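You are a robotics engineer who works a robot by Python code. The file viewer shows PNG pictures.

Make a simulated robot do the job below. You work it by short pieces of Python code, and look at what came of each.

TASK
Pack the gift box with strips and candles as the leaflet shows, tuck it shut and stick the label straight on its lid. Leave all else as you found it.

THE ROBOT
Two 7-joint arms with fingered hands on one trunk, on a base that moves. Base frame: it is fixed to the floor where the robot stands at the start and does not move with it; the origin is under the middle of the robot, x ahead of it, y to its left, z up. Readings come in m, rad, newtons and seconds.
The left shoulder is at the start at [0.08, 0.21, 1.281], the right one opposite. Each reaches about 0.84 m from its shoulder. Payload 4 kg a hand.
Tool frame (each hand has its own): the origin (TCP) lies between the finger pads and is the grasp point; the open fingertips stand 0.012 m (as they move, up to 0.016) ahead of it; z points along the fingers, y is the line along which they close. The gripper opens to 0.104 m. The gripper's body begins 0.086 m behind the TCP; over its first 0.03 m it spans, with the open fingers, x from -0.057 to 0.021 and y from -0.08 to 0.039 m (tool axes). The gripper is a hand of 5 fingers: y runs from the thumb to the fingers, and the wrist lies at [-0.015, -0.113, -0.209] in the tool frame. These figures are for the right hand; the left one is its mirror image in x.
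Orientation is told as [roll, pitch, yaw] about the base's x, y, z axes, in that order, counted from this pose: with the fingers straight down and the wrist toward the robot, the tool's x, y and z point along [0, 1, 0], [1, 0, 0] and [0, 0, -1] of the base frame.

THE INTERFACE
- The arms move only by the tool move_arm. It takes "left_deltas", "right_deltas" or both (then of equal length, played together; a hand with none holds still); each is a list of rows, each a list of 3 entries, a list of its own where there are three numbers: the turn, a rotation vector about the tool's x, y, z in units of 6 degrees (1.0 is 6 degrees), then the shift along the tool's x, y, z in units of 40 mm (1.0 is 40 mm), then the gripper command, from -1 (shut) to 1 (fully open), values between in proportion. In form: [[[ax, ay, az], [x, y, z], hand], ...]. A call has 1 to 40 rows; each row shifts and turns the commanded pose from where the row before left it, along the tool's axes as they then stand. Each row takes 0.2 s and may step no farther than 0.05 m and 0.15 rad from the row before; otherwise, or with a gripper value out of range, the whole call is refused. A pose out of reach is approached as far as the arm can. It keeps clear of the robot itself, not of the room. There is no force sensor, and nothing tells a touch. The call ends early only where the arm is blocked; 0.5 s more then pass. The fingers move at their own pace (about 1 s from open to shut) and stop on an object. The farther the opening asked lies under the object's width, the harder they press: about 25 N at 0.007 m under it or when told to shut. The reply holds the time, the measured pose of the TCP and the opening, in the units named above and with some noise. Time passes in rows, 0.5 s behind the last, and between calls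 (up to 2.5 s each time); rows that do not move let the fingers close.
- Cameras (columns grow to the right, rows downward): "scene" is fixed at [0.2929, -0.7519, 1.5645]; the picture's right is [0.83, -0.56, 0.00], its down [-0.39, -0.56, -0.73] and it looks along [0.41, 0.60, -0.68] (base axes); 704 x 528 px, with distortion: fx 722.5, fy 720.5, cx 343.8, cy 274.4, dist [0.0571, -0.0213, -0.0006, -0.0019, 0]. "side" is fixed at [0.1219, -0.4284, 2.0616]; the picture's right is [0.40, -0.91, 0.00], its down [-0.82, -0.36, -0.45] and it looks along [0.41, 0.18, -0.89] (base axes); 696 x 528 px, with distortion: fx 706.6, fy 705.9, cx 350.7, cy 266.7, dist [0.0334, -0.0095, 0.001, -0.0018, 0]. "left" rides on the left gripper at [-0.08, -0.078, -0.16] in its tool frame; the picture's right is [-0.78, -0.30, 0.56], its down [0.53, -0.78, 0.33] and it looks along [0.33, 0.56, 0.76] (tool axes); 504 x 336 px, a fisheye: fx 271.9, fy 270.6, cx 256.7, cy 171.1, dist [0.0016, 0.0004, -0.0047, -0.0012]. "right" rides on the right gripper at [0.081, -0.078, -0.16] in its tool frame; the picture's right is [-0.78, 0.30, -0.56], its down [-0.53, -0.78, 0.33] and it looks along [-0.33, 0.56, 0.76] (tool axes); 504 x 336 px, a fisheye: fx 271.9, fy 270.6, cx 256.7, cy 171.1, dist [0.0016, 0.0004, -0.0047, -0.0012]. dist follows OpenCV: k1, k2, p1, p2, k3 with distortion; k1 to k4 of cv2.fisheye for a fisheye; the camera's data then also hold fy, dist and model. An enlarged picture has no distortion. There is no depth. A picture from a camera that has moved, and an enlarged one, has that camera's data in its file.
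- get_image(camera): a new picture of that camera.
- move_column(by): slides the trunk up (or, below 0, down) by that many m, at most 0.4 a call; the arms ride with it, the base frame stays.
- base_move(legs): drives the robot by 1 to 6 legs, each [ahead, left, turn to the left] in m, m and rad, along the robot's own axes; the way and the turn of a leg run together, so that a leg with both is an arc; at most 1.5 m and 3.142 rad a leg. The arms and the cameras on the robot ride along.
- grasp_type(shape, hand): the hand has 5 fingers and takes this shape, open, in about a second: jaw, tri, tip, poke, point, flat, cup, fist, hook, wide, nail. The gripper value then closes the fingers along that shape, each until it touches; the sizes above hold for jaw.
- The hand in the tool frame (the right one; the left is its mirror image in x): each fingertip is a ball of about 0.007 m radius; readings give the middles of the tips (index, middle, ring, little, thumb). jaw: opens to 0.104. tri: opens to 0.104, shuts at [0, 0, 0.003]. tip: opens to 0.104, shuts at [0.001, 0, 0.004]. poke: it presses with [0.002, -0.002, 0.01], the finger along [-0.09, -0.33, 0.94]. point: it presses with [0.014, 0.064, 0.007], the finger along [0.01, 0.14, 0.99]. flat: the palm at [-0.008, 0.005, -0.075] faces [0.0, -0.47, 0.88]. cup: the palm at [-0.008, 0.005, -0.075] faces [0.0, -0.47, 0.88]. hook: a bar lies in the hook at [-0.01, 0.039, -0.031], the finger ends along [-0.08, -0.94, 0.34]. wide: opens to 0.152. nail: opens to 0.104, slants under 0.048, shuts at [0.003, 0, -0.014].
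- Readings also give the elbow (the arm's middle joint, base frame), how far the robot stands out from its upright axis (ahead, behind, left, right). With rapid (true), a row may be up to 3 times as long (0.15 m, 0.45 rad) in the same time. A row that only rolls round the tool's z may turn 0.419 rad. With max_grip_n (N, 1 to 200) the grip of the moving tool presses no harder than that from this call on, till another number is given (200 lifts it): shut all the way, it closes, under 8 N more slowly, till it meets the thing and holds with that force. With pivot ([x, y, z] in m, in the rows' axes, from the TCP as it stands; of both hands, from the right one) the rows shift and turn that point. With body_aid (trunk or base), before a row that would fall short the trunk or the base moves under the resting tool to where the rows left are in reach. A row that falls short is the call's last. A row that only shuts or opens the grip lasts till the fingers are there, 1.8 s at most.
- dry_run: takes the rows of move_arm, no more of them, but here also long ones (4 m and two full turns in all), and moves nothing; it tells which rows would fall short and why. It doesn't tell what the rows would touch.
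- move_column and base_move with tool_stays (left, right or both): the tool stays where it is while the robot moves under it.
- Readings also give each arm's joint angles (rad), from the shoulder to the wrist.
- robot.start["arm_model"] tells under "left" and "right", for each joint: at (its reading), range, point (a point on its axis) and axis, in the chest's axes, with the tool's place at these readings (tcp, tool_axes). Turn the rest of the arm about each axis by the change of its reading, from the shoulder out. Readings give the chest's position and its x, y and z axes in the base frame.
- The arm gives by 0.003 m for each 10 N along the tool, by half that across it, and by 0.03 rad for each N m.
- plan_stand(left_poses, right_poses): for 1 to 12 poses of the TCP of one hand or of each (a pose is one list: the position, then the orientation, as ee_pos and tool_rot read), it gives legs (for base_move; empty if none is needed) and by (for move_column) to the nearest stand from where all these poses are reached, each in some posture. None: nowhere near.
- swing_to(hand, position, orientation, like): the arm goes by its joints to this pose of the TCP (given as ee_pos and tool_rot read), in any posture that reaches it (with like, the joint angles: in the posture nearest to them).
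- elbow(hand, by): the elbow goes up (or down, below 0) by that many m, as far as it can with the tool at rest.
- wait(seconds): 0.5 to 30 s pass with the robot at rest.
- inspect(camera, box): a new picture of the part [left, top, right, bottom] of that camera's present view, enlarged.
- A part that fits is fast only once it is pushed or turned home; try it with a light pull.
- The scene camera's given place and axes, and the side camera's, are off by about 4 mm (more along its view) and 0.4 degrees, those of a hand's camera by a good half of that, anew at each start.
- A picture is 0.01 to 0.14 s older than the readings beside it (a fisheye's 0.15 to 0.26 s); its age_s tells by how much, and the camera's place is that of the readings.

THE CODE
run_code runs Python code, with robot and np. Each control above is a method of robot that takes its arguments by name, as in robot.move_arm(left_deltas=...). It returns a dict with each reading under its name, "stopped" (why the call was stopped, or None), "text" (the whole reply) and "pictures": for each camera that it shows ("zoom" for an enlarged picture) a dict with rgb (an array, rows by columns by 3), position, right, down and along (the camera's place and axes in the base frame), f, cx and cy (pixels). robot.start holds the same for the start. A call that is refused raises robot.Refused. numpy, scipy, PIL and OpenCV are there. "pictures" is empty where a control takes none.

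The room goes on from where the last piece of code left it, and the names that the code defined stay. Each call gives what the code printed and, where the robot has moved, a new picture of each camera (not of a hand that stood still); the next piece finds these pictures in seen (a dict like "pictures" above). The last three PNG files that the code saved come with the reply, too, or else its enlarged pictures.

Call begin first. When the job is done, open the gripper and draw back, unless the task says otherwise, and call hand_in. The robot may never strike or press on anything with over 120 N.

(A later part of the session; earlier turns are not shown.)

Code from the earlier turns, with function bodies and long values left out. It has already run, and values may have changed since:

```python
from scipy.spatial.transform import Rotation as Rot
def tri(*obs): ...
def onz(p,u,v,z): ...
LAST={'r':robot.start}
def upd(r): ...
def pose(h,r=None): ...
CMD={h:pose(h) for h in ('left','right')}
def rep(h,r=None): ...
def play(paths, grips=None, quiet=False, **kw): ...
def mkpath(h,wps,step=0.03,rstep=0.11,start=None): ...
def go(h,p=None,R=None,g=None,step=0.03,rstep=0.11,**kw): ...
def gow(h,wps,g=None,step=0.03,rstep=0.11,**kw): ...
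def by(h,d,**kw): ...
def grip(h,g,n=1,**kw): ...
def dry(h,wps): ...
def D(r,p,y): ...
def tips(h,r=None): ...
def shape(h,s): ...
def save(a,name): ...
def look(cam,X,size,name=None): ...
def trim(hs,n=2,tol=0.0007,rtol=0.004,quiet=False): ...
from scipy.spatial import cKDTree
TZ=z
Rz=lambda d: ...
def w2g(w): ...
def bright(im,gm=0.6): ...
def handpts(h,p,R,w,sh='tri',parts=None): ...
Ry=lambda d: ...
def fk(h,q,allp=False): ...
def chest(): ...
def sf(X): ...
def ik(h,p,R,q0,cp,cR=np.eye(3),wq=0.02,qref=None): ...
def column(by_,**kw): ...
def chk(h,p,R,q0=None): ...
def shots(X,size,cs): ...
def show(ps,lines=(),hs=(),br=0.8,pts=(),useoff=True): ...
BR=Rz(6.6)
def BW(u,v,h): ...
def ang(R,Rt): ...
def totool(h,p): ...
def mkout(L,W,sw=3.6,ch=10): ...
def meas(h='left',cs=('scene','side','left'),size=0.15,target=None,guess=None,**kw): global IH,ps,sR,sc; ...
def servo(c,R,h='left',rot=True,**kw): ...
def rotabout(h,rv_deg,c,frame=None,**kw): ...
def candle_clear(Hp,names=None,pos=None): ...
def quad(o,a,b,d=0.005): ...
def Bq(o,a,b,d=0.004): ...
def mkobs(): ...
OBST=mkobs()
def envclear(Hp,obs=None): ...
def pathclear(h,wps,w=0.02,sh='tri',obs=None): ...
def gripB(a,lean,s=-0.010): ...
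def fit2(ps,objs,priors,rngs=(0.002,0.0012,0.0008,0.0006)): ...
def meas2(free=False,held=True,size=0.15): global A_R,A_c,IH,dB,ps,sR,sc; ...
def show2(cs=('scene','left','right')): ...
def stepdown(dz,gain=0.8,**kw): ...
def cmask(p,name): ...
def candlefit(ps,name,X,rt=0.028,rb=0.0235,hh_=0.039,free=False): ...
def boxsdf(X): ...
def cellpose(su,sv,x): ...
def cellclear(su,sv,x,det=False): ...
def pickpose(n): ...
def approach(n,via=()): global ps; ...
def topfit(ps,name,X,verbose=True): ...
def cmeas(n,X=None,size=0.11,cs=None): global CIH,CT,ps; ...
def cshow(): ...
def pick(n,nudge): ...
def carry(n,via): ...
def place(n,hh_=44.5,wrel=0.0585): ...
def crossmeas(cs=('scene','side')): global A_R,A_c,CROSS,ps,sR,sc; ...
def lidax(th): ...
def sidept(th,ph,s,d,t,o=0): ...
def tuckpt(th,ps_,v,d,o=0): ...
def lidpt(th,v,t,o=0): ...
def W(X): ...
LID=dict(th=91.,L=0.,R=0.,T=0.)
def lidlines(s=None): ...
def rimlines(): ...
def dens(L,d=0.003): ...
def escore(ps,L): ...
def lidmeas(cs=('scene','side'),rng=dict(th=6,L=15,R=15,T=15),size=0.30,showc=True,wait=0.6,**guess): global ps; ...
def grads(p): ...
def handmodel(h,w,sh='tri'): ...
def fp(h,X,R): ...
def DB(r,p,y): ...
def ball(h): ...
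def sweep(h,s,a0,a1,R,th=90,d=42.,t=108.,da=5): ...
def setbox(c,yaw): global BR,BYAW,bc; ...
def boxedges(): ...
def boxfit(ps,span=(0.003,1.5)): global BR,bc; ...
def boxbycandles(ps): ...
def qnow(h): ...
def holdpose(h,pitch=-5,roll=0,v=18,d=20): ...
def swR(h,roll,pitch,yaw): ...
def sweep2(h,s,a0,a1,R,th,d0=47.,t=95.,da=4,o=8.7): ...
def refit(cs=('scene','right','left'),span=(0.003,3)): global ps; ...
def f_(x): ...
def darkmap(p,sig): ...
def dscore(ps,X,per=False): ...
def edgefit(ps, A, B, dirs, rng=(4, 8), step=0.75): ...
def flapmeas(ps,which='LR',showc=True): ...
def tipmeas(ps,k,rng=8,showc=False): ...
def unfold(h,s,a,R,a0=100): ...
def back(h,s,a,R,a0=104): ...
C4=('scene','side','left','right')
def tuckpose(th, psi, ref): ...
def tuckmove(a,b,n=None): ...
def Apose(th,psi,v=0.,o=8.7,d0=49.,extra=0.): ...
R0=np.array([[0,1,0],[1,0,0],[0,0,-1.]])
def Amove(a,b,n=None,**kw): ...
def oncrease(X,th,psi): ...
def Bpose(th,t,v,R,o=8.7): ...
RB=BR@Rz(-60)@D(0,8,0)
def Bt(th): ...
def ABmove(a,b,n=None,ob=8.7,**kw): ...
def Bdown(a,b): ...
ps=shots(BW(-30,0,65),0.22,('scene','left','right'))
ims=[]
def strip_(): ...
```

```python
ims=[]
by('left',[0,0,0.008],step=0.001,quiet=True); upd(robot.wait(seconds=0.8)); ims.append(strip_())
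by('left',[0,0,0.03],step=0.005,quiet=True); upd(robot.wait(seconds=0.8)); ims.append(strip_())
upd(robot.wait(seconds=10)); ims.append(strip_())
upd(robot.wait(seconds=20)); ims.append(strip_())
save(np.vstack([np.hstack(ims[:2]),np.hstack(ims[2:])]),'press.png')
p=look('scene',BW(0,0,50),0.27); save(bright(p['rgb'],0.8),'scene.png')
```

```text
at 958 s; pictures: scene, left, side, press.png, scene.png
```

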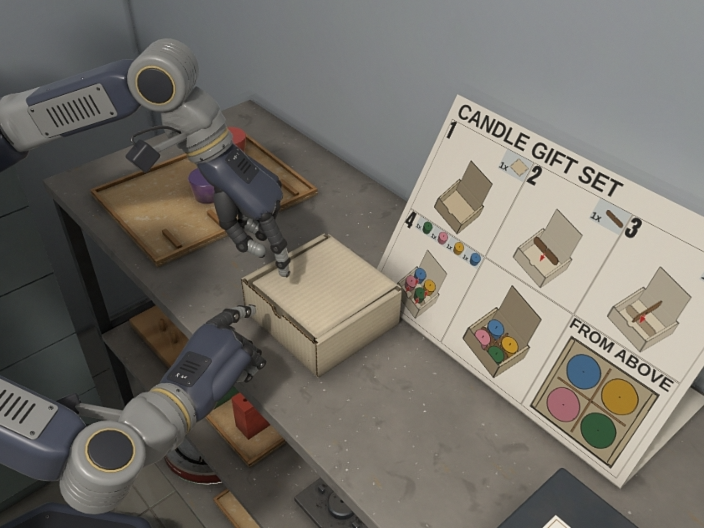

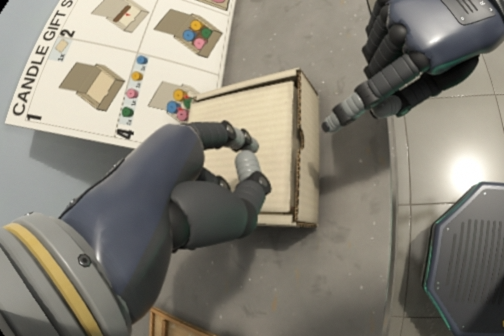

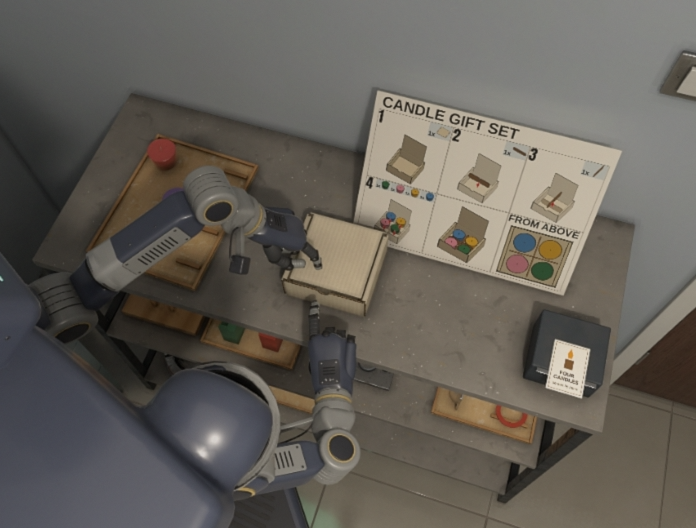

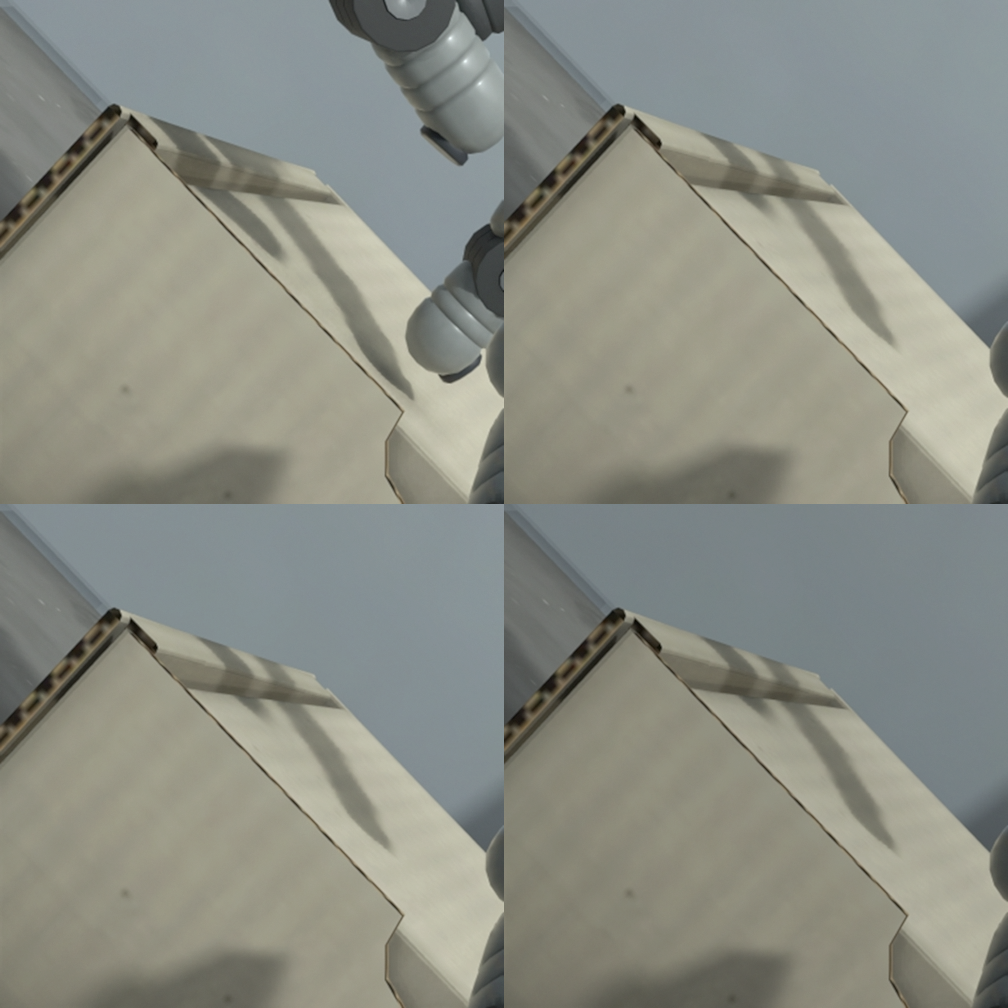

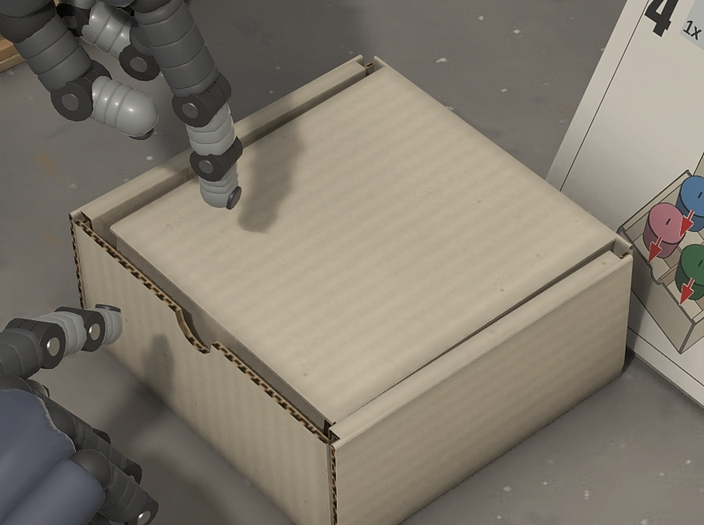

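```python
LID.update(th=-1.5,T=90.)
gow('left',[fp('left',(-30,120,220),BR@Rz(-40)@D(0,0,0))])
gow('right',[fp('right',(-120,-60,170),DB(5,-25,15)),(np.array([0.56,-0.47,1.03]),D(0,-15,0))])
upd(robot.wait(seconds=0.6))
DC=np.array([0.66,-0.64,0.92])
ps=shots(DC,0.2,('side','scene','right'))
for p in ps: save(bright(p['rgb'],0.7),p['cam']+'.png')
```

```text
left pos [0.5742 0.007  1.059 ] rpy [ -0.5   0.4 -33.3] w 0.0 err mm [-1.3  1.9 -0.7] deg [-0.2  0.6 -0.2] q [-0.13  0.37 -0.26  2.    0.21 -1.71 -0.08]
right pos [ 0.5599 -0.4698  1.0269] rpy [ -0.1 -14.7   0.1] w 0.0002 err mm [-0.1  0.2 -3.1] deg [-0.1  0.3  0. ] q [ 1.12  0.24 -0.19  1.86  0.72 -1.45 -0.76]
at 963 s; pictures: scene, right, left, side, side.png, scene.png, right.png
```

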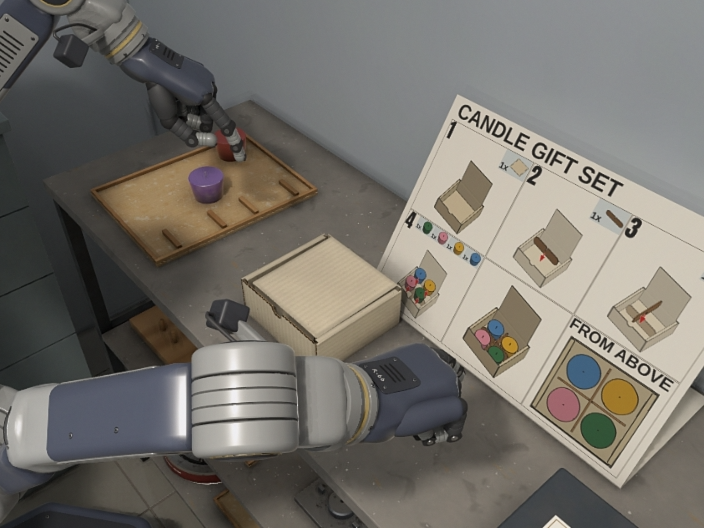

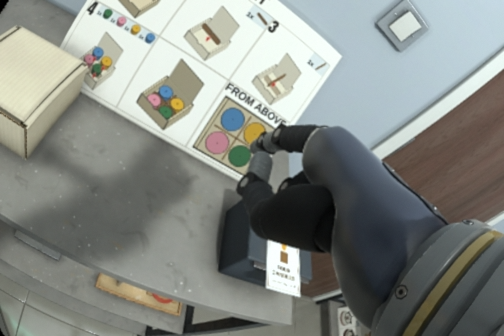

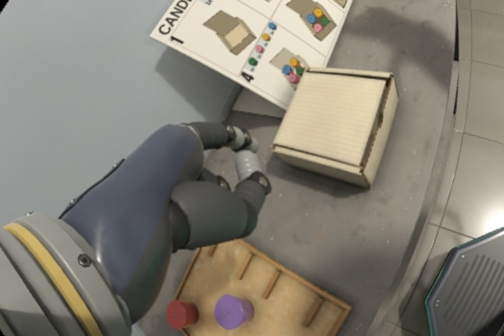

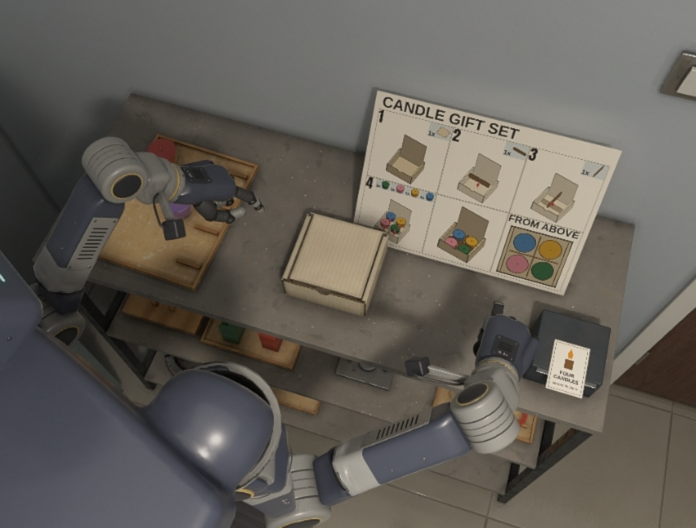

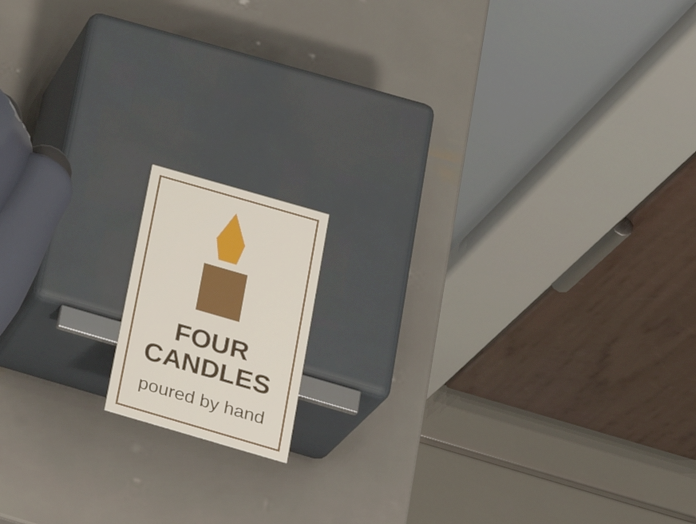

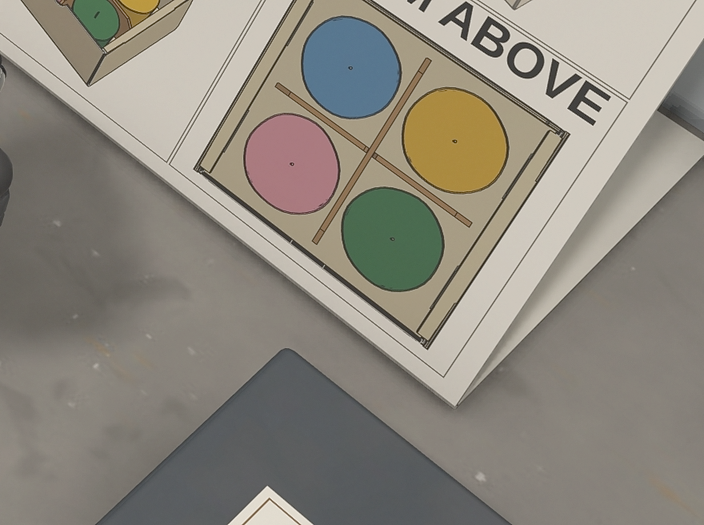

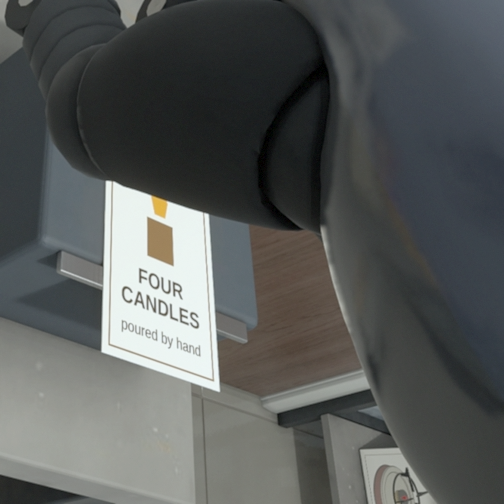

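```python
P={p['cam']:p for p in ps}
pts={'BL':dict(side=(105,410),right=(101.5,352)),'BR':dict(side=(287,463),right=(220,391)),'TL':dict(side=(153,165),scene=(267,486)),
     'mL':dict(side=(58,327),right=(57,270)),'mR':dict(side=(358,413),right=(247,339)),'mL2':dict(side=(63,305),right=(62,251)),
     'dFL':dict(side=(35,296),right=(40,240)),'dFR':dict(side=(390,393),right=(258,325)),'dBL':dict(side=(95,15),scene=(287,350))}
LP={}
for k,o in pts.items():
    X,e=tri(*[(P[c],*uv) for c,uv in o.items()]); LP[k]=X; print(k,X,e)
zl=np.mean([LP[k][2] for k in('BL','BR','TL')])
C_={k:onz(P['side'],*uv,zl) for k,uv in dict(BL=(105,410),BR=(287,463),TR=(329.5,214.5),TL=(153,165)).items()}
for k in C_: print(k,C_[k])
print('w',np.linalg.norm(C_['BL']-C_['BR']),np.linalg.norm(C_['TL']-C_['TR']),'l',np.linalg.norm(C_['BL']-C_['TL']),np.linalg.norm(C_['BR']-C_['TR']))
d_=C_['TL']+C_['TR']-C_['BL']-C_['BR']; print('yaw',np.rad2deg(np.arctan2(d_[1],d_[0])))
for k,uv in dict(dBR=(433,108)).items(): print(k,onz(P['side'],*uv,zl))
```

```text
BL [ 0.5789 -0.5816  0.9143] [0.0002, 0.0002]
BR [ 0.586  -0.6412  0.9147] [0.0, 0.0]
TL [ 0.6679 -0.5708  0.9161] [0.0, 0.0]
mL [ 0.6018 -0.5592  0.9104] [0.0001, 0.0001]
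mR [ 0.6132 -0.6582  0.913 ] [0.0004, 0.0004]
mL2 [ 0.6085 -0.5582  0.9131] [0.0002, 0.0002]
dFL [ 0.6088 -0.5487  0.9115] [0.0002, 0.0002]
dFR [ 0.6238 -0.6665  0.9118] [0.0005, 0.0005]
dBL [ 0.7154 -0.5367  0.9119] [0.0001, 0.0001]
BL [ 0.5787 -0.5814  0.915 ]
BR [ 0.5859 -0.6412  0.915 ]
TR [ 0.6756 -0.6306  0.915 ]
TL [ 0.6684 -0.5709  0.915 ]
w 0.06015724691251677 0.0601509224692302 l 0.09028057766396896 0.09034726225822881
yaw 6.690493585927749
dBR [ 0.7279 -0.6526  0.915 ]
at 963 s; pictures: none, as the robot has not moved
```

```python
LYAW=6.69; LZ=0.915
LC=np.mean([C_[k] for k in C_],0); LRm=Rz(LYAW); print(LC)
def LW(a,b,c): return LC+LRm@np.array([a,b,c])/1000
def grid(o,a,b,n=0.003):
    o,a,b=map(lambda z:np.array(z,float),(o,a,b)); na=int(np.linalg.norm(a)/n/1000)+2; nb=int(np.linalg.norm(b)/n/1000)+2
    return (o+np.linspace(0,1,na)[:,None,None]*a+np.linspace(0,1,nb)[None,:,None]*b).reshape(-1,3)
DISP=LC+np.vstack([grid((-14,-61,-2),(112,0,0),(0,122,0)),grid((-14,-61,-75),(0,0,73),(0,122,0)),grid((-14,61,-75),(0,0,73),(112,0,0)),grid((-21,-50,-2),(7,0,0),(0,100,0))])@LRm.T/1000
te=np.array([[0.4475,0.388,TZ],[0.577,-0.7035,TZ]]); tn=np.array([0.993,0.118,0])
TAB=np.vstack([grid(te[0]*1000,(te[1]-te[0])*1000,tn*300,0.006),grid(te[0]*1000,(te[1]-te[0])*1000,(0,0,-40),0.006)])/1000
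def clear2(Hp,obs):
    best=(9,)
    for n,X in obs.items():
        kd=cKDTree(X)
        for k,v in Hp.items():
            d=(kd.query(v[:,:3])[0]-v[:,3]).min()
            if d<best[0]: best=(round(float(d),4),n,k)
    return best
def closedbox():
    return {'box':np.vstack([W(grid((-75,-80,65),(148,0,0),(0,160,0))),W(grid((-75,-80,0),(0,0,65),(0,160,0))),W(grid((-75,80,0),(0,0,65),(148,0,0))),W(grid((-75,-80,0),(0,0,65),(148,0,0)))]),'table':TAB,'leaflet':OBST['leaflet']}
cp,cR=chest(); print(cp)
for flip in(0,180):
    Rg=LRm@D(0,-90,0)@Rz(flip); pg=LW(-35,0,0)-Rg@np.array([0,0,0.0035])
    print('flip',flip,clear2(handpts('right',pg,Rg,0.02,'tri'),{'disp':DISP,'tab':TAB}))
    for be in(18,22,26):
        Rp_=BR@Ry(be)@D(0,-90,0)@Rz(flip); pp=BW(46,0,64.5)-Rp_@np.array([0,0,0.0835])
        print('  beta',be,clear2(handpts('right',pp,Rp_,0.003,'tri'),closedbox()))
    for dz in(0,-0.1,-0.2):
        o=[]
        for pp_,RR_ in((pg,Rg),(pp,Rp_)):
            best=min((ik('right',pp_,RR_,q0,cp+[0,0,dz],cR) for q0 in(qnow('right'),np.array([0,0,0,1.2,0,0.5,0]),np.array([0,0,0,1.2,1.5,-.5,1.5]),np.array([0,0,0,1.2,-1.5,-.5,-1.5]),np.array([0,0,0,1.2,1.5,.5,1.5]))),key=lambda z:(z[1]>0.01,z[1] if z[1]>0.01 else -z[2]))
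            o.append((np.round(best[0],2).tolist(),round(best[1],3),round(best[2],2)))
        print('  dz',dz,o)
```

```text
[ 0.6272 -0.606   0.915 ]
[ 0.142  -0.0308  1.3321]
flip 0 (0.0136, 'disp', 'thumb')
  beta 18 (0.0015, 'box', 'thumb')
  beta 22 (0.0091, 'box', 'thumb')
  beta 26 (0.0161, 'box', 'thumb')
  dz 0 [([1.24, 0.68, -1.34, 0.03, -2.8, -1.68, -2.47], np.float64(0.586), np.float64(0.0)), ([-0.05, -0.25, -0.1, 1.36, 0.05, 0.65, -0.07], np.float64(0.0), np.float64(0.9))]
  dz -0.1 [([1.18, 0.78, 0.73, 0.03, 1.49, -1.81, -2.33], np.float64(0.109), np.float64(0.0)), ([-0.04, -0.33, -0.11, 1.75, 0.06, 0.34, -0.1], np.float64(0.0), np.float64(0.82))]
  dz -0.2 [([1.17, 0.58, 0.04, 0.69, -0.91, 1.56, 1.18], np.float64(0.0), np.float64(0.45)), ([0.09, -0.3, -0.23, 2.06, -0.04, -0.01, -0.03], np.float64(0.001), np.float64(0.5))]
flip 180 (0.0132, 'disp', 'middle')
  beta 18 (-0.0064, 'box', 'middle')
  beta 22 (0.0012, 'box', 'middle')
  beta 26 (0.0094, 'box', 'middle')
  dz 0 [([1.16, 0.45, 0.03, 0.97, -2.22, 1.26, -1.53], np.float64(0.0), np.float64(0.65)), ([1.68, -0.7, -1.4, 1.77, -0.46, -1.2, 2.62], np.float64(0.001), np.float64(0.19))]
  dz -0.1 [([1.12, 0.48, 0.08, 1.27, -2.29, 1.48, -1.28], np.float64(0.0), np.float64(0.53)), ([1.8, -1.0, -1.54, 1.95, -0.73, -1.38, 2.46], np.float64(0.001), np.float64(0.07))]
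  dz -0.2 [([1.16, 0.6, 0.02, 1.44, -2.27, 1.65, -1.03], np.float64(0.0), np.float64(0.35)), ([-0.86, 0.71, 0.71, 2.01, -0.51, -2.01, 2.84], np.float64(0.001), np.float64(0.0))]
at 963 s; pictures: none, as the robot has not moved
```

```python
Rg=LRm@D(0,-90,0); pg=LW(-35,0,0)-Rg@np.array([0,0,0.0035])
DZ=-0.22
pre=LW(-135,15,0)+np.array([0,0,-DZ+0.02])
q,e,m=ik('right',pre,Rg,np.array([1.17,0.58,0.04,0.69,-0.91,1.56,1.18]),cp,cR); print(pre,q,e,m)
for pp_ in(LW(-135,15,20),pg,LW(-60,0,30)):
    qq,e,m=ik('right',pp_,Rg,q,cp+[0,0,DZ],cR); pts_=fk('right',qq,True)[2]@cR.T+cp+[0,0,DZ]; print(np.round(qq,2),round(e,3),round(m,2),'elbow',pts_[3],'wrist',pts_[5])
r=dry('left',[(np.array([0.53,0.03,1.24]),D(0,-45,-30))])
if 'every row' in r['text']: go('left',np.array([0.53,0.03,1.24]),D(0,-45,-30))
r=dry('right',[(np.array([0.50,-0.52,1.155]),D(0,-45,0))])
if 'every row' in r['text']: go('right',np.array([0.50,-0.52,1.155]),D(0,-45,0))
shape('right','tri'); grip('right',w2g(0.024),4,max_grip_n=10)
```

```text
[ 0.4913 -0.6069  1.155 ] [ 1.2465  0.4534  0.2768  1.0254 -1.0497  1.6584  1.503 ] 0.00040791517667777003 0.34871932791923865
[ 1.25  0.45  0.28  1.03 -1.05  1.66  1.5 ] 0.0 0.35 elbow [ 0.2615 -0.3467  0.8339] wrist [ 0.2854 -0.6461  0.8216]
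[ 1.16  0.57  0.08  0.79 -0.93  1.52  1.25] 0.0 0.49 elbow [ 0.2795 -0.3713  0.848 ] wrist [ 0.3829 -0.6497  0.8016]
[ 1.16  0.54  0.14  0.93 -0.98  1.5   1.38] 0.0 0.51 elbow [ 0.2767 -0.3641  0.844 ] wrist [ 0.3616 -0.6522  0.8316]
left hand would fall short: row 3 (row 3: the arm would meet the robot's body; short by 0.035 m and 0.157 rad; the last pose is in reach with the trunk moved by 0.1 m; with body_aid the robot looks for a place from which the rows are in reach)
left fingertips at the last pose, as now bent (base frame): [[0.562, -0.005, 1.284], [0.495, 0.061, 1.276], [0.499, 0.076, 1.277], [0.502, 0.088, 1.281], [0.523, 0.012, 1.28]]
every row is in reach
right fingertips at the last pose, as now bent (base frame): [[0.544, -0.506, 1.2], [0.455, -0.529, 1.191], [0.45, -0.545, 1.193], [0.445, -0.557, 1.196], [0.503, -0.502, 1.196]]
right pos [ 0.4966 -0.5231  1.1561] rpy [ -0.3 -44.6   0. ] w 0.0002 err mm [-3.4 -3.1  1.1] deg [-0.2  0.4 -0.2] q [ 1.34  0.29  0.09  1.9   1.34 -1.54 -0.95]
right tri [[0.009, 0.0593, 0.0038], [-0.0091, 0.0565, 0.0052], [-0.0253, -0.0078, -0.0571], [-0.0364, -0.0087, -0.0619], [0.0011, -0.0553, 0.0033]] 0.0991
right pos [ 0.4968 -0.523   1.1559] rpy [ -0.3 -44.6   0. ] w 0.0224 err mm [-3.2 -3.   0.9] deg [-0.2  0.4 -0.2] q [ 1.34  0.29  0.09  1.9   1.34 -1.54 -0.95]
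at 968 s; pictures: scene, right, side
```

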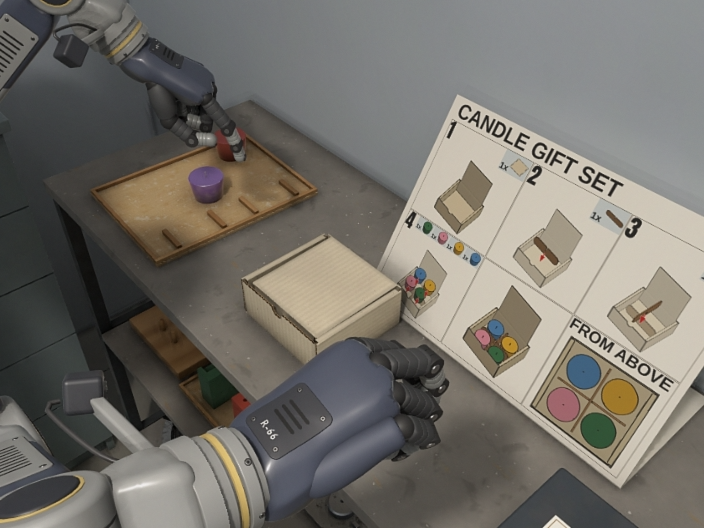

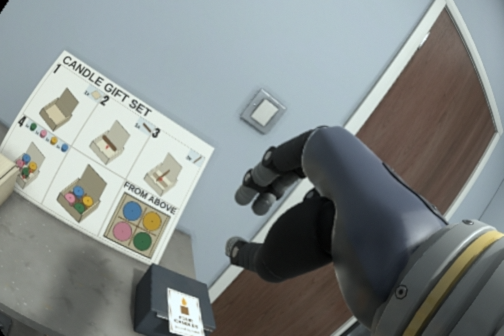

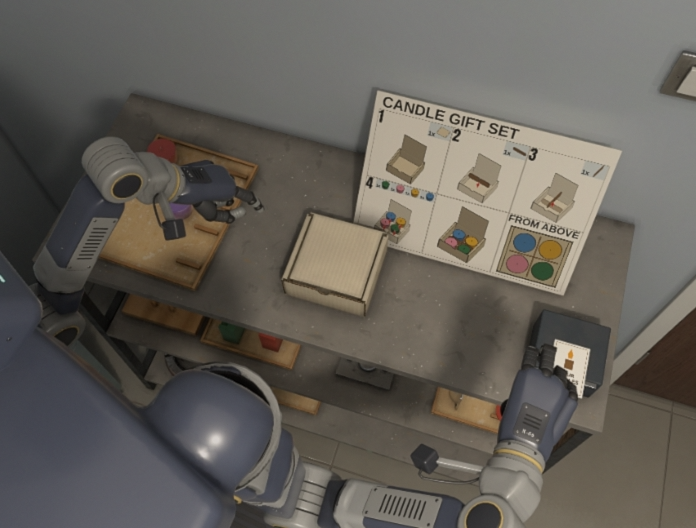

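```python
tl=(np.array([0.63,0.04,1.25]),D(0,-40,-30))
r=dry('left',[tl])
if 'every row' in r['text']: go('left',*tl)
def R2rpy(R): return Rot.from_matrix(R@R0.T).as_euler('xyz')
Rs=LRm@D(0,-80,0)
q,e,m=ik('right',pre,Rs,q,cp,cR); print(q,e,m, R2rpy(Rs))
try:
    r=upd(robot.swing_to(hand='right',position=pre.tolist(),orientation=R2rpy(Rs).tolist(),like=q.tolist())); CMD['right']=(pre,Rs); print(r['stopped']); rep('right')
except robot.Refused as e: print('refused',e)
```

```text
every row is in reach
left fingertips at the last pose, as now bent (base frame): [[0.665, 0.003, 1.29], [0.598, 0.069, 1.289], [0.601, 0.085, 1.291], [0.605, 0.096, 1.295], [0.626, 0.021, 1.289]]
left pos [0.6286 0.0379 1.2485] rpy [ -0.1 -39.5 -30. ] w 0.0 err mm [-1.4 -2.1 -1.5] deg [ 0.2  0.4 -0. ] q [-0.    0.48 -0.08  2.25  0.45 -1.41 -0.15]
[ 1.266   0.4577  0.2935  1.149  -1.2248  1.6328  1.6229] 0.00039071669270499654 0.3743393590588677 [ 0.     -1.3963  0.1168]
refused it found no way there; nothing moved
at 971 s; pictures: scene, left, side
```

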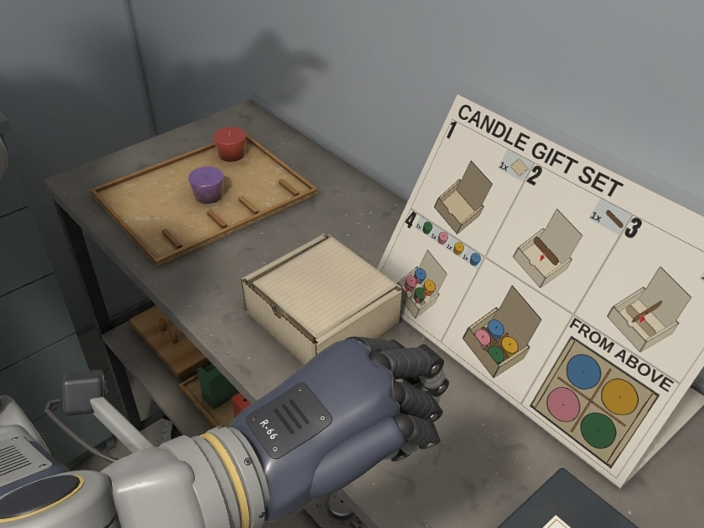

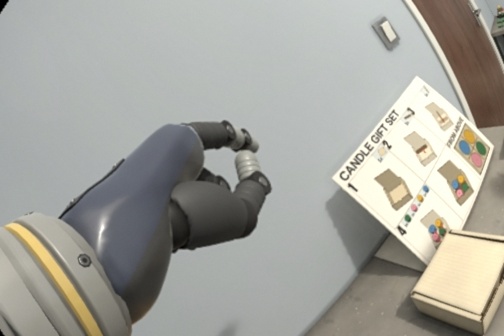

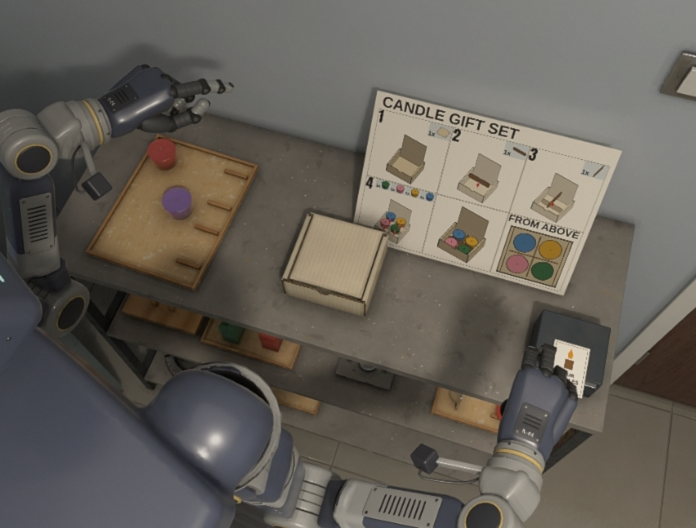

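```python
cp,cR=chest()
def fkw(h,q):
    a,B_=fk(h,np.array(q,float)); return cp+cR@a,cR@B_
def swingq(h,q):
    p,R=fkw(h,q)
    try:
        r=upd(robot.swing_to(hand=h,position=p.tolist(),orientation=R2rpy(R).tolist(),like=list(map(float,q)))); CMD[h]=(p,R); print(r['stopped']); rep(h); return True
    except robot.Refused as e: print('refused',e); return False
QS=[[0.6,0.1,0,1.85,0.6,-0.9,-0.5],[0.3,0.05,0,1.75,0.0,-0.3,0],[0.35,0.1,0,1.45,-0.1,0.5,0.3],[0.8,0.3,0.1,1.2,-0.7,1.1,1.0]]
qa=qnow('right')
for qb in QS:
    Z=[fkw('right',qa+(np.array(qb)-qa)*s) for s in np.linspace(0,1,6)]
    print(fkw('right',qb)[0],np.round(np.rad2deg(R2rpy(fkw('right',qb)[1]))),min(clear2(handpts('right',p,R,0.024,'tri'),{**closedbox(),'disp':DISP}) for p,R in Z)); qa=np.array(qb)
```

```text
[ 0.6586 -0.403   1.0412] [  6. -31. -11.] (0.1642, 'disp', 'thumb')
[ 0.7157 -0.379   1.0657] [  0. -49. -17.] (0.1448, 'leaflet', 'index')
[ 0.7312 -0.3925  1.1234] [ 46. -77. -57.] (0.1411, 'box', 'wrist')
[ 0.6572 -0.5204  1.1663] [ 167.  -85. -170.] (0.137, 'disp', 'wrist')
at 971 s; pictures: none, as the robot has not moved
```

```python
ok=True
for qb in QS:
    ok=swingq('right',qb)
    if not ok: break
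if ok:
    r=dry('right',[(pre+np.array([0.03,0.03,0]),Rg)])
    if 'every row' in r['text']: go('right',pre+np.array([0.03,0.03,0]),Rg)
print(chest()[0])
```

```text
None
right pos [ 0.6594 -0.4029  1.0414] rpy [  6.  -30.8 -11.4] w 0.0224 err mm [0.8 0.1 0.2] deg [-0.2  0.2 -0.2] q [ 0.66  0.09 -0.07  1.86  0.6  -0.9  -0.49]
None
right pos [ 0.7148 -0.3794  1.0652] rpy [  0.2 -49.  -17.4] w 0.0224 err mm [-0.9 -0.4 -0.5] deg [ 0.1 -0.1 -0.1] q [ 0.46  0.04 -0.16  1.76 -0.02 -0.3   0.02]
refused it found no way there; nothing moved
[ 0.1419 -0.0312  1.3305]
at 975 s; pictures: scene, right, side
```

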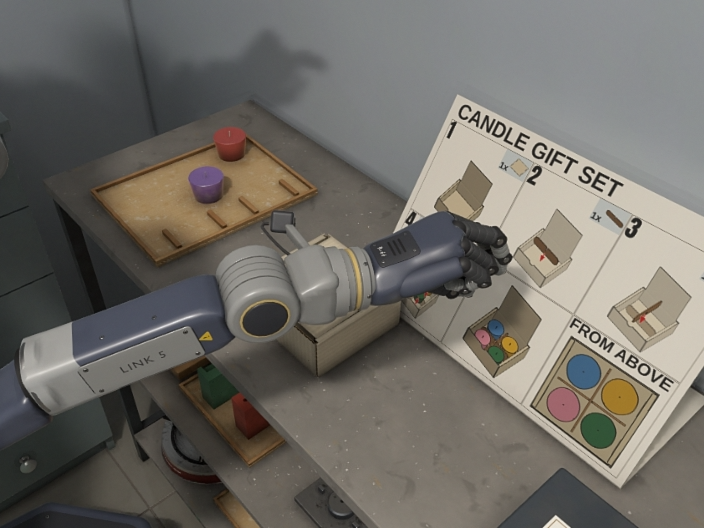

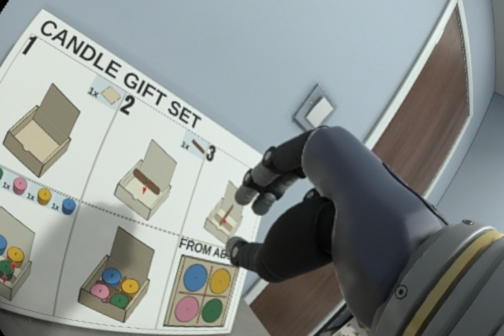

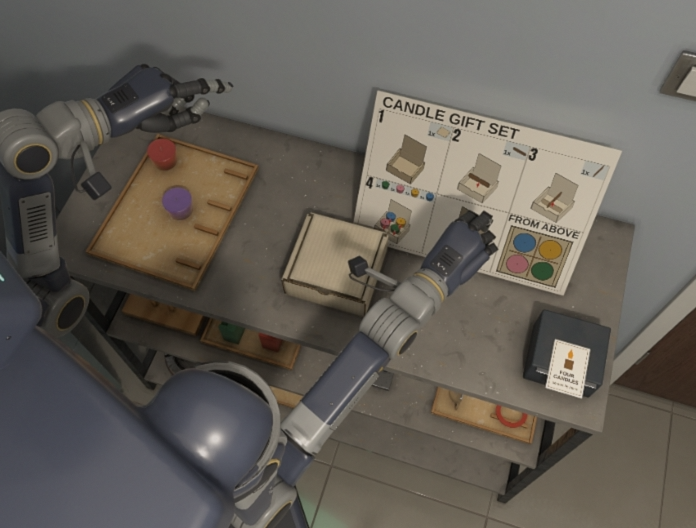

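```python
qa=qnow('right'); qb=qa.copy(); qb[5]=0.55; qb[3]=1.5
pa_,Ra_=fkw('right',qa); pc_,Rc_=CMD['right']
wps=[]
for s in np.linspace(0,1,9)[1:]:
    p,R=fkw('right',qa+(qb-qa)*s); wps.append((p-pa_+pc_,R@Ra_.T@Rc_))
print(wps[-1][0],np.rad2deg(R2rpy(wps[-1][1])), min(clear2(handpts('right',p,R,0.024,'tri'),{**closedbox(),'disp':DISP}) for p,R in wps))
r=dry('right',wps)
if 'every row' in r['text']: gow('right',wps)
```

```text
[ 0.7185 -0.3759  1.1266] [ -2.4949 -82.5433 -13.7557] (0.1335, 'box', 'wrist')
every row is in reach
right fingertips at the last pose, as now bent (base frame): [[0.727, -0.37, 1.144], [0.723, -0.385, 1.145], [0.658, -0.384, 1.127], [0.649, -0.393, 1.127], [0.719, -0.376, 1.106]]
right pos [ 0.7179 -0.3742  1.1268] rpy [ -2.8 -82.3 -13.6] w 0.0224 err mm [-0.6  1.7  0.2] deg [ 0.   0.2 -0.2] q [ 0.44  0.04 -0.15  1.51 -0.01  0.54  0.01]
at 977 s; pictures: scene, right, side
```

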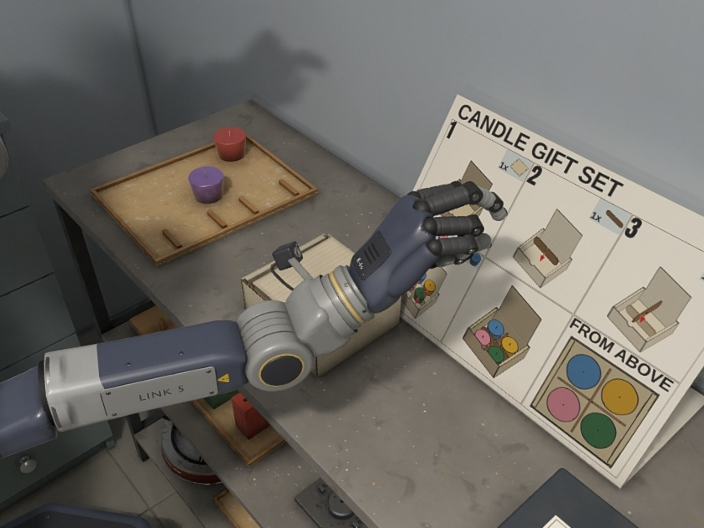

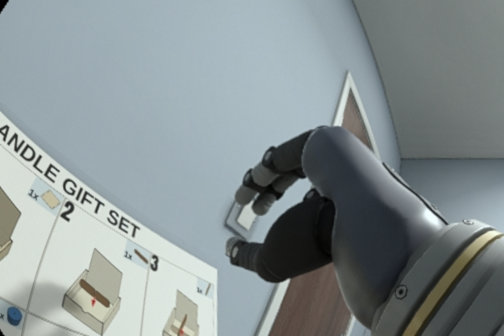

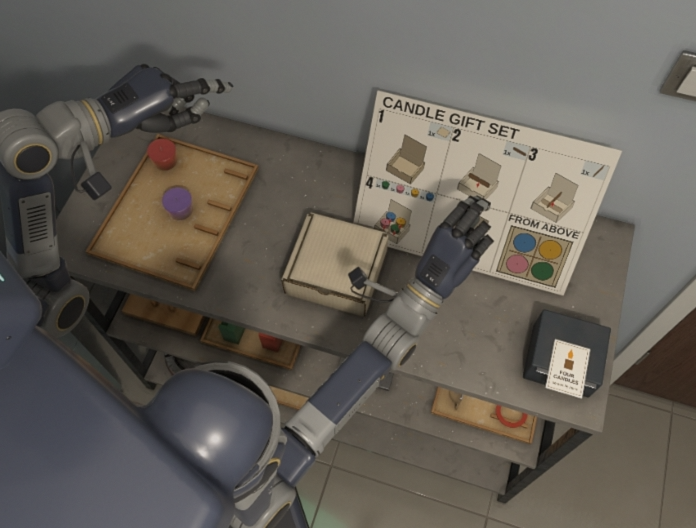

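```python
pre=LW(-110,15,0)+np.array([0,0,-DZ+0.03])
wps=[(np.array([0.62,-0.52,1.165]),D(0,-90,-5)),(pre,Rg)]
r=dry('right',wps)
if 'every row' in r['text']: gow('right',wps)
r=LAST['r']; print({k:v for k,v in r.items() if 'elbow' in k or 'stands' in k or 'chest' in k})
for h,sh,w in(('left','point',0),('right','tri',0.024)):
    p,R=CMD[h]; print(h,clear2(handpts(h,p+[0,0,DZ],R,w,sh),{**closedbox(),'disp':DISP}))
```

```text
every row is in reach
right fingertips at the last pose, as now bent (base frame): [[0.519, -0.595, 1.183], [0.521, -0.611, 1.184], [0.465, -0.635, 1.158], [0.459, -0.647, 1.157], [0.519, -0.603, 1.145]]
right pos [ 0.5195 -0.6044  1.1683] rpy [ 55.5 -89.8 -49. ] w 0.0224 err mm [ 3.3 -0.4  3.3] deg [ 0.1  0.1 -0.2] q [ 1.3   0.44  0.08  1.07 -0.96  1.53  1.48]
{'left_elbow': [0.3385, 0.1834, 1.0568], 'right_elbow': [0.2491, -0.3426, 1.0505], 'stands out': [0.535, 0.27, 0.273, 0.656], 'chest position': [0.1419, -0.0325, 1.3315], 'chest axes': [[1.0, -0.0001, -0.0017], [0.0001, 1.0, 0.001], [0.0017, -0.001, 1.0]]}
left (0.1764, 'box', 'index')
right (0.0788, 'disp', 'thumb')
at 980 s; pictures: scene, right, side
```

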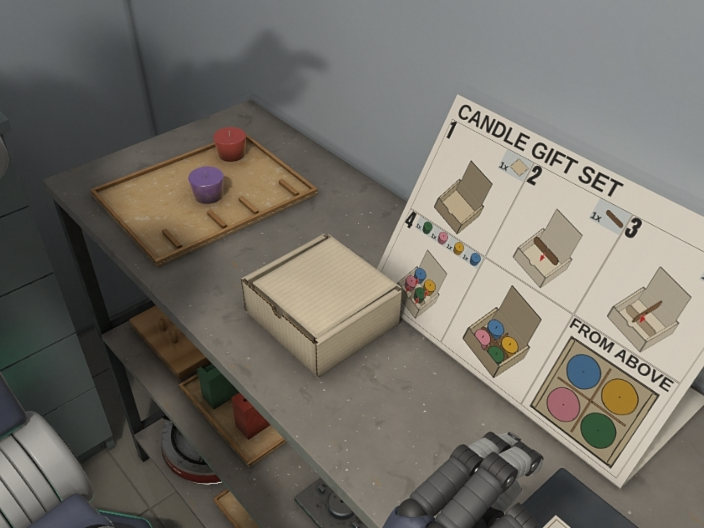

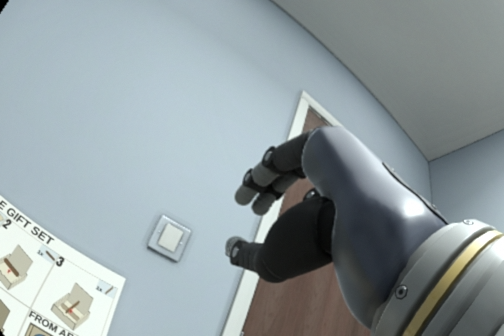

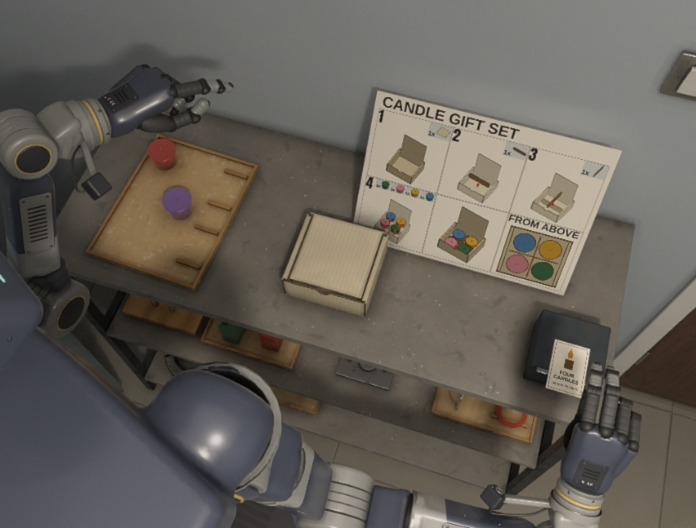

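```python
column(-0.14); column(-0.08)
cp,cR=chest(); print(cp); rep('left'); rep('right')
```

```text
None [0.1411, -0.0316, 1.1917]
None [0.1415, -0.0313, 1.1125]
[ 0.1416 -0.0314  1.1125]
left pos [0.627  0.0385 1.0293] rpy [  0.  -39.5 -30.1] w 0.0 err mm [0. 0. 0.] deg [0. 0. 0.] q [ 0.    0.48 -0.08  2.25  0.45 -1.41 -0.15]
right pos [ 0.5194 -0.6043  0.9478] rpy [ 57.4 -89.8 -50.8] w 0.0224 err mm [0. 0. 0.] deg [0. 0. 0.] q [ 1.3   0.44  0.08  1.07 -0.95  1.53  1.47]
at 985 s; pictures: scene, right, left, side
```

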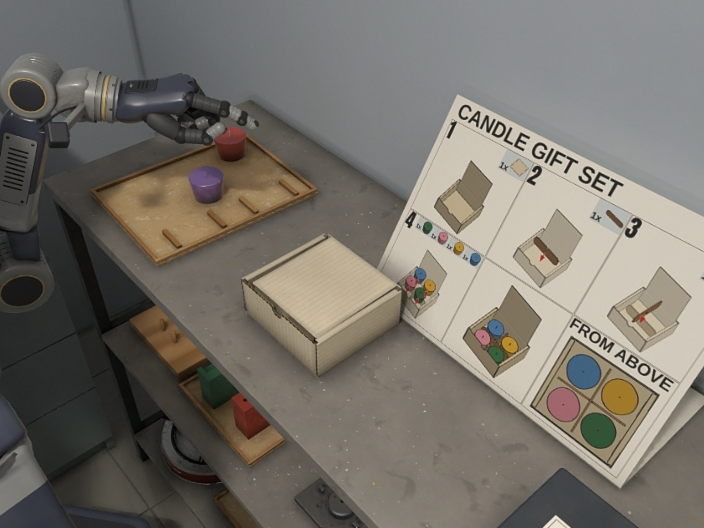

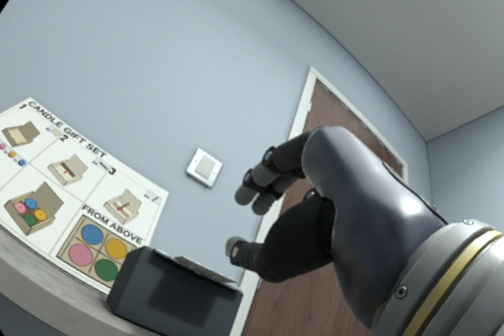

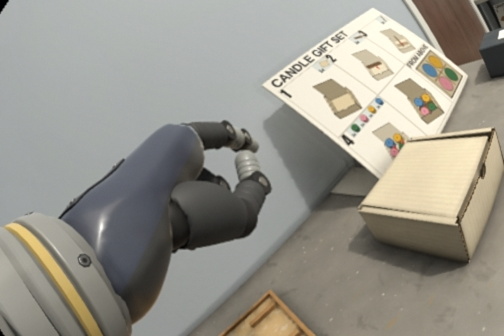

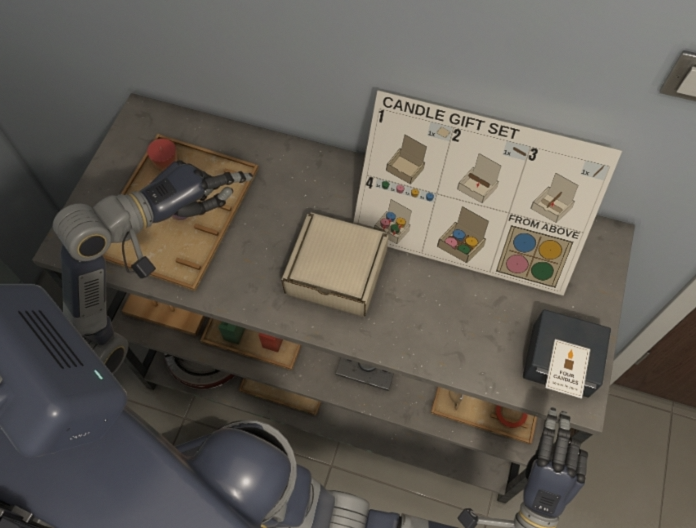

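```python
OB={**closedbox(),'disp':DISP}
tl=(np.array([0.57,-0.22,1.02]),D(0,-55,-70))
print(min(clear2(handpts('left',p,R,0,'point'),OB) for p,R in mkpath('left',[tl]))); chk('left',*tl,qnow('left'))
r=dry('left',[tl])
if 'every row' in r['text']: go('left',*tl)
def gpose(a,b=0,c=0): return LW(a,b,c)-Rg@np.array([0,0,0.0035]),Rg
wps=[gpose(-100,0,0),gpose(-68,0,0)]
print(min(clear2(handpts('right',p,R,0.024,'tri'),OB) for p,R in mkpath('right',wps+[gpose(-34)])))
r=dry('right',wps+[gpose(-34)])
if 'every row' in r['text']:
    gow('right',wps,step=0.012); trim('right')
    def lablines(): return [np.array([LW(-45,30,0),LW(-45,-30,0),LW(45,-30,0),LW(45,30,0),LW(-45,30,0)])]
    ps=shots(LW(-45,0,0),0.13,('side','left','right')); show(ps,lablines(),hs=('right',),useoff=False,br=0.7)
    def lx(X): return np.round((np.array(X)-LC)@LRm*1000,1)
    print(lx(tips('right')))
```

```text
(0.1135, 'box', 'wrist')
   left [-0.35  0.48 -0.25  1.81  0.94 -0.84 -0.57] err 0.0 margin 0.75 elbow [0.3352 0.1426 0.8376] wrist [0.5032 0.0073 1.0471]
every row is in reach
left fingertips at the last pose, as now bent (base frame): [[0.57, -0.259, 1.073], [0.563, -0.168, 1.048], [0.575, -0.158, 1.048], [0.585, -0.151, 1.052], [0.553, -0.221, 1.061]]
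left pos [ 0.5714 -0.2205  1.021 ] rpy [  0.1 -55.4 -70.2] w 0.0 err mm [ 1.4 -0.5  1. ] deg [-0.4 -0.2 -0.1] q [-0.29  0.48 -0.31  1.82  0.95 -0.82 -0.56]
(0.0126, 'disp', 'thumb')
every row is in reach
right fingertips at the last pose, as now bent (base frame): [[0.593, -0.602, 0.933], [0.595, -0.618, 0.934], [0.538, -0.642, 0.908], [0.532, -0.653, 0.907], [0.593, -0.61, 0.895]]
right pos [ 0.556  -0.6147  0.9137] rpy [-178.8  -90.  -174.5] w 0.0224 err mm [-0.2 -0.3 -1.3] deg [ 0. -0.  0.] q [ 1.24  0.53  0.06  0.83 -0.93  1.57  1.3 ]
right pos [ 0.5583 -0.6148  0.9171] rpy [-41.1 -89.8  47.7] w 0.0224 err mm [ 2.1 -0.4  2.1] deg [-0.2  0.1 -0.2] q [ 1.24  0.53  0.06  0.85 -0.94  1.55  1.31]
[[ -65.3    7.1   20.2]
 [ -65.7   -7.9   21.7]
 [-125.   -25.7   -4.3]
 [-131.7  -36.5   -5.7]
 [ -66.    -1.   -18.3]]
at 992 s; pictures: scene, right, left, side, side.png, left.png, right.png
```

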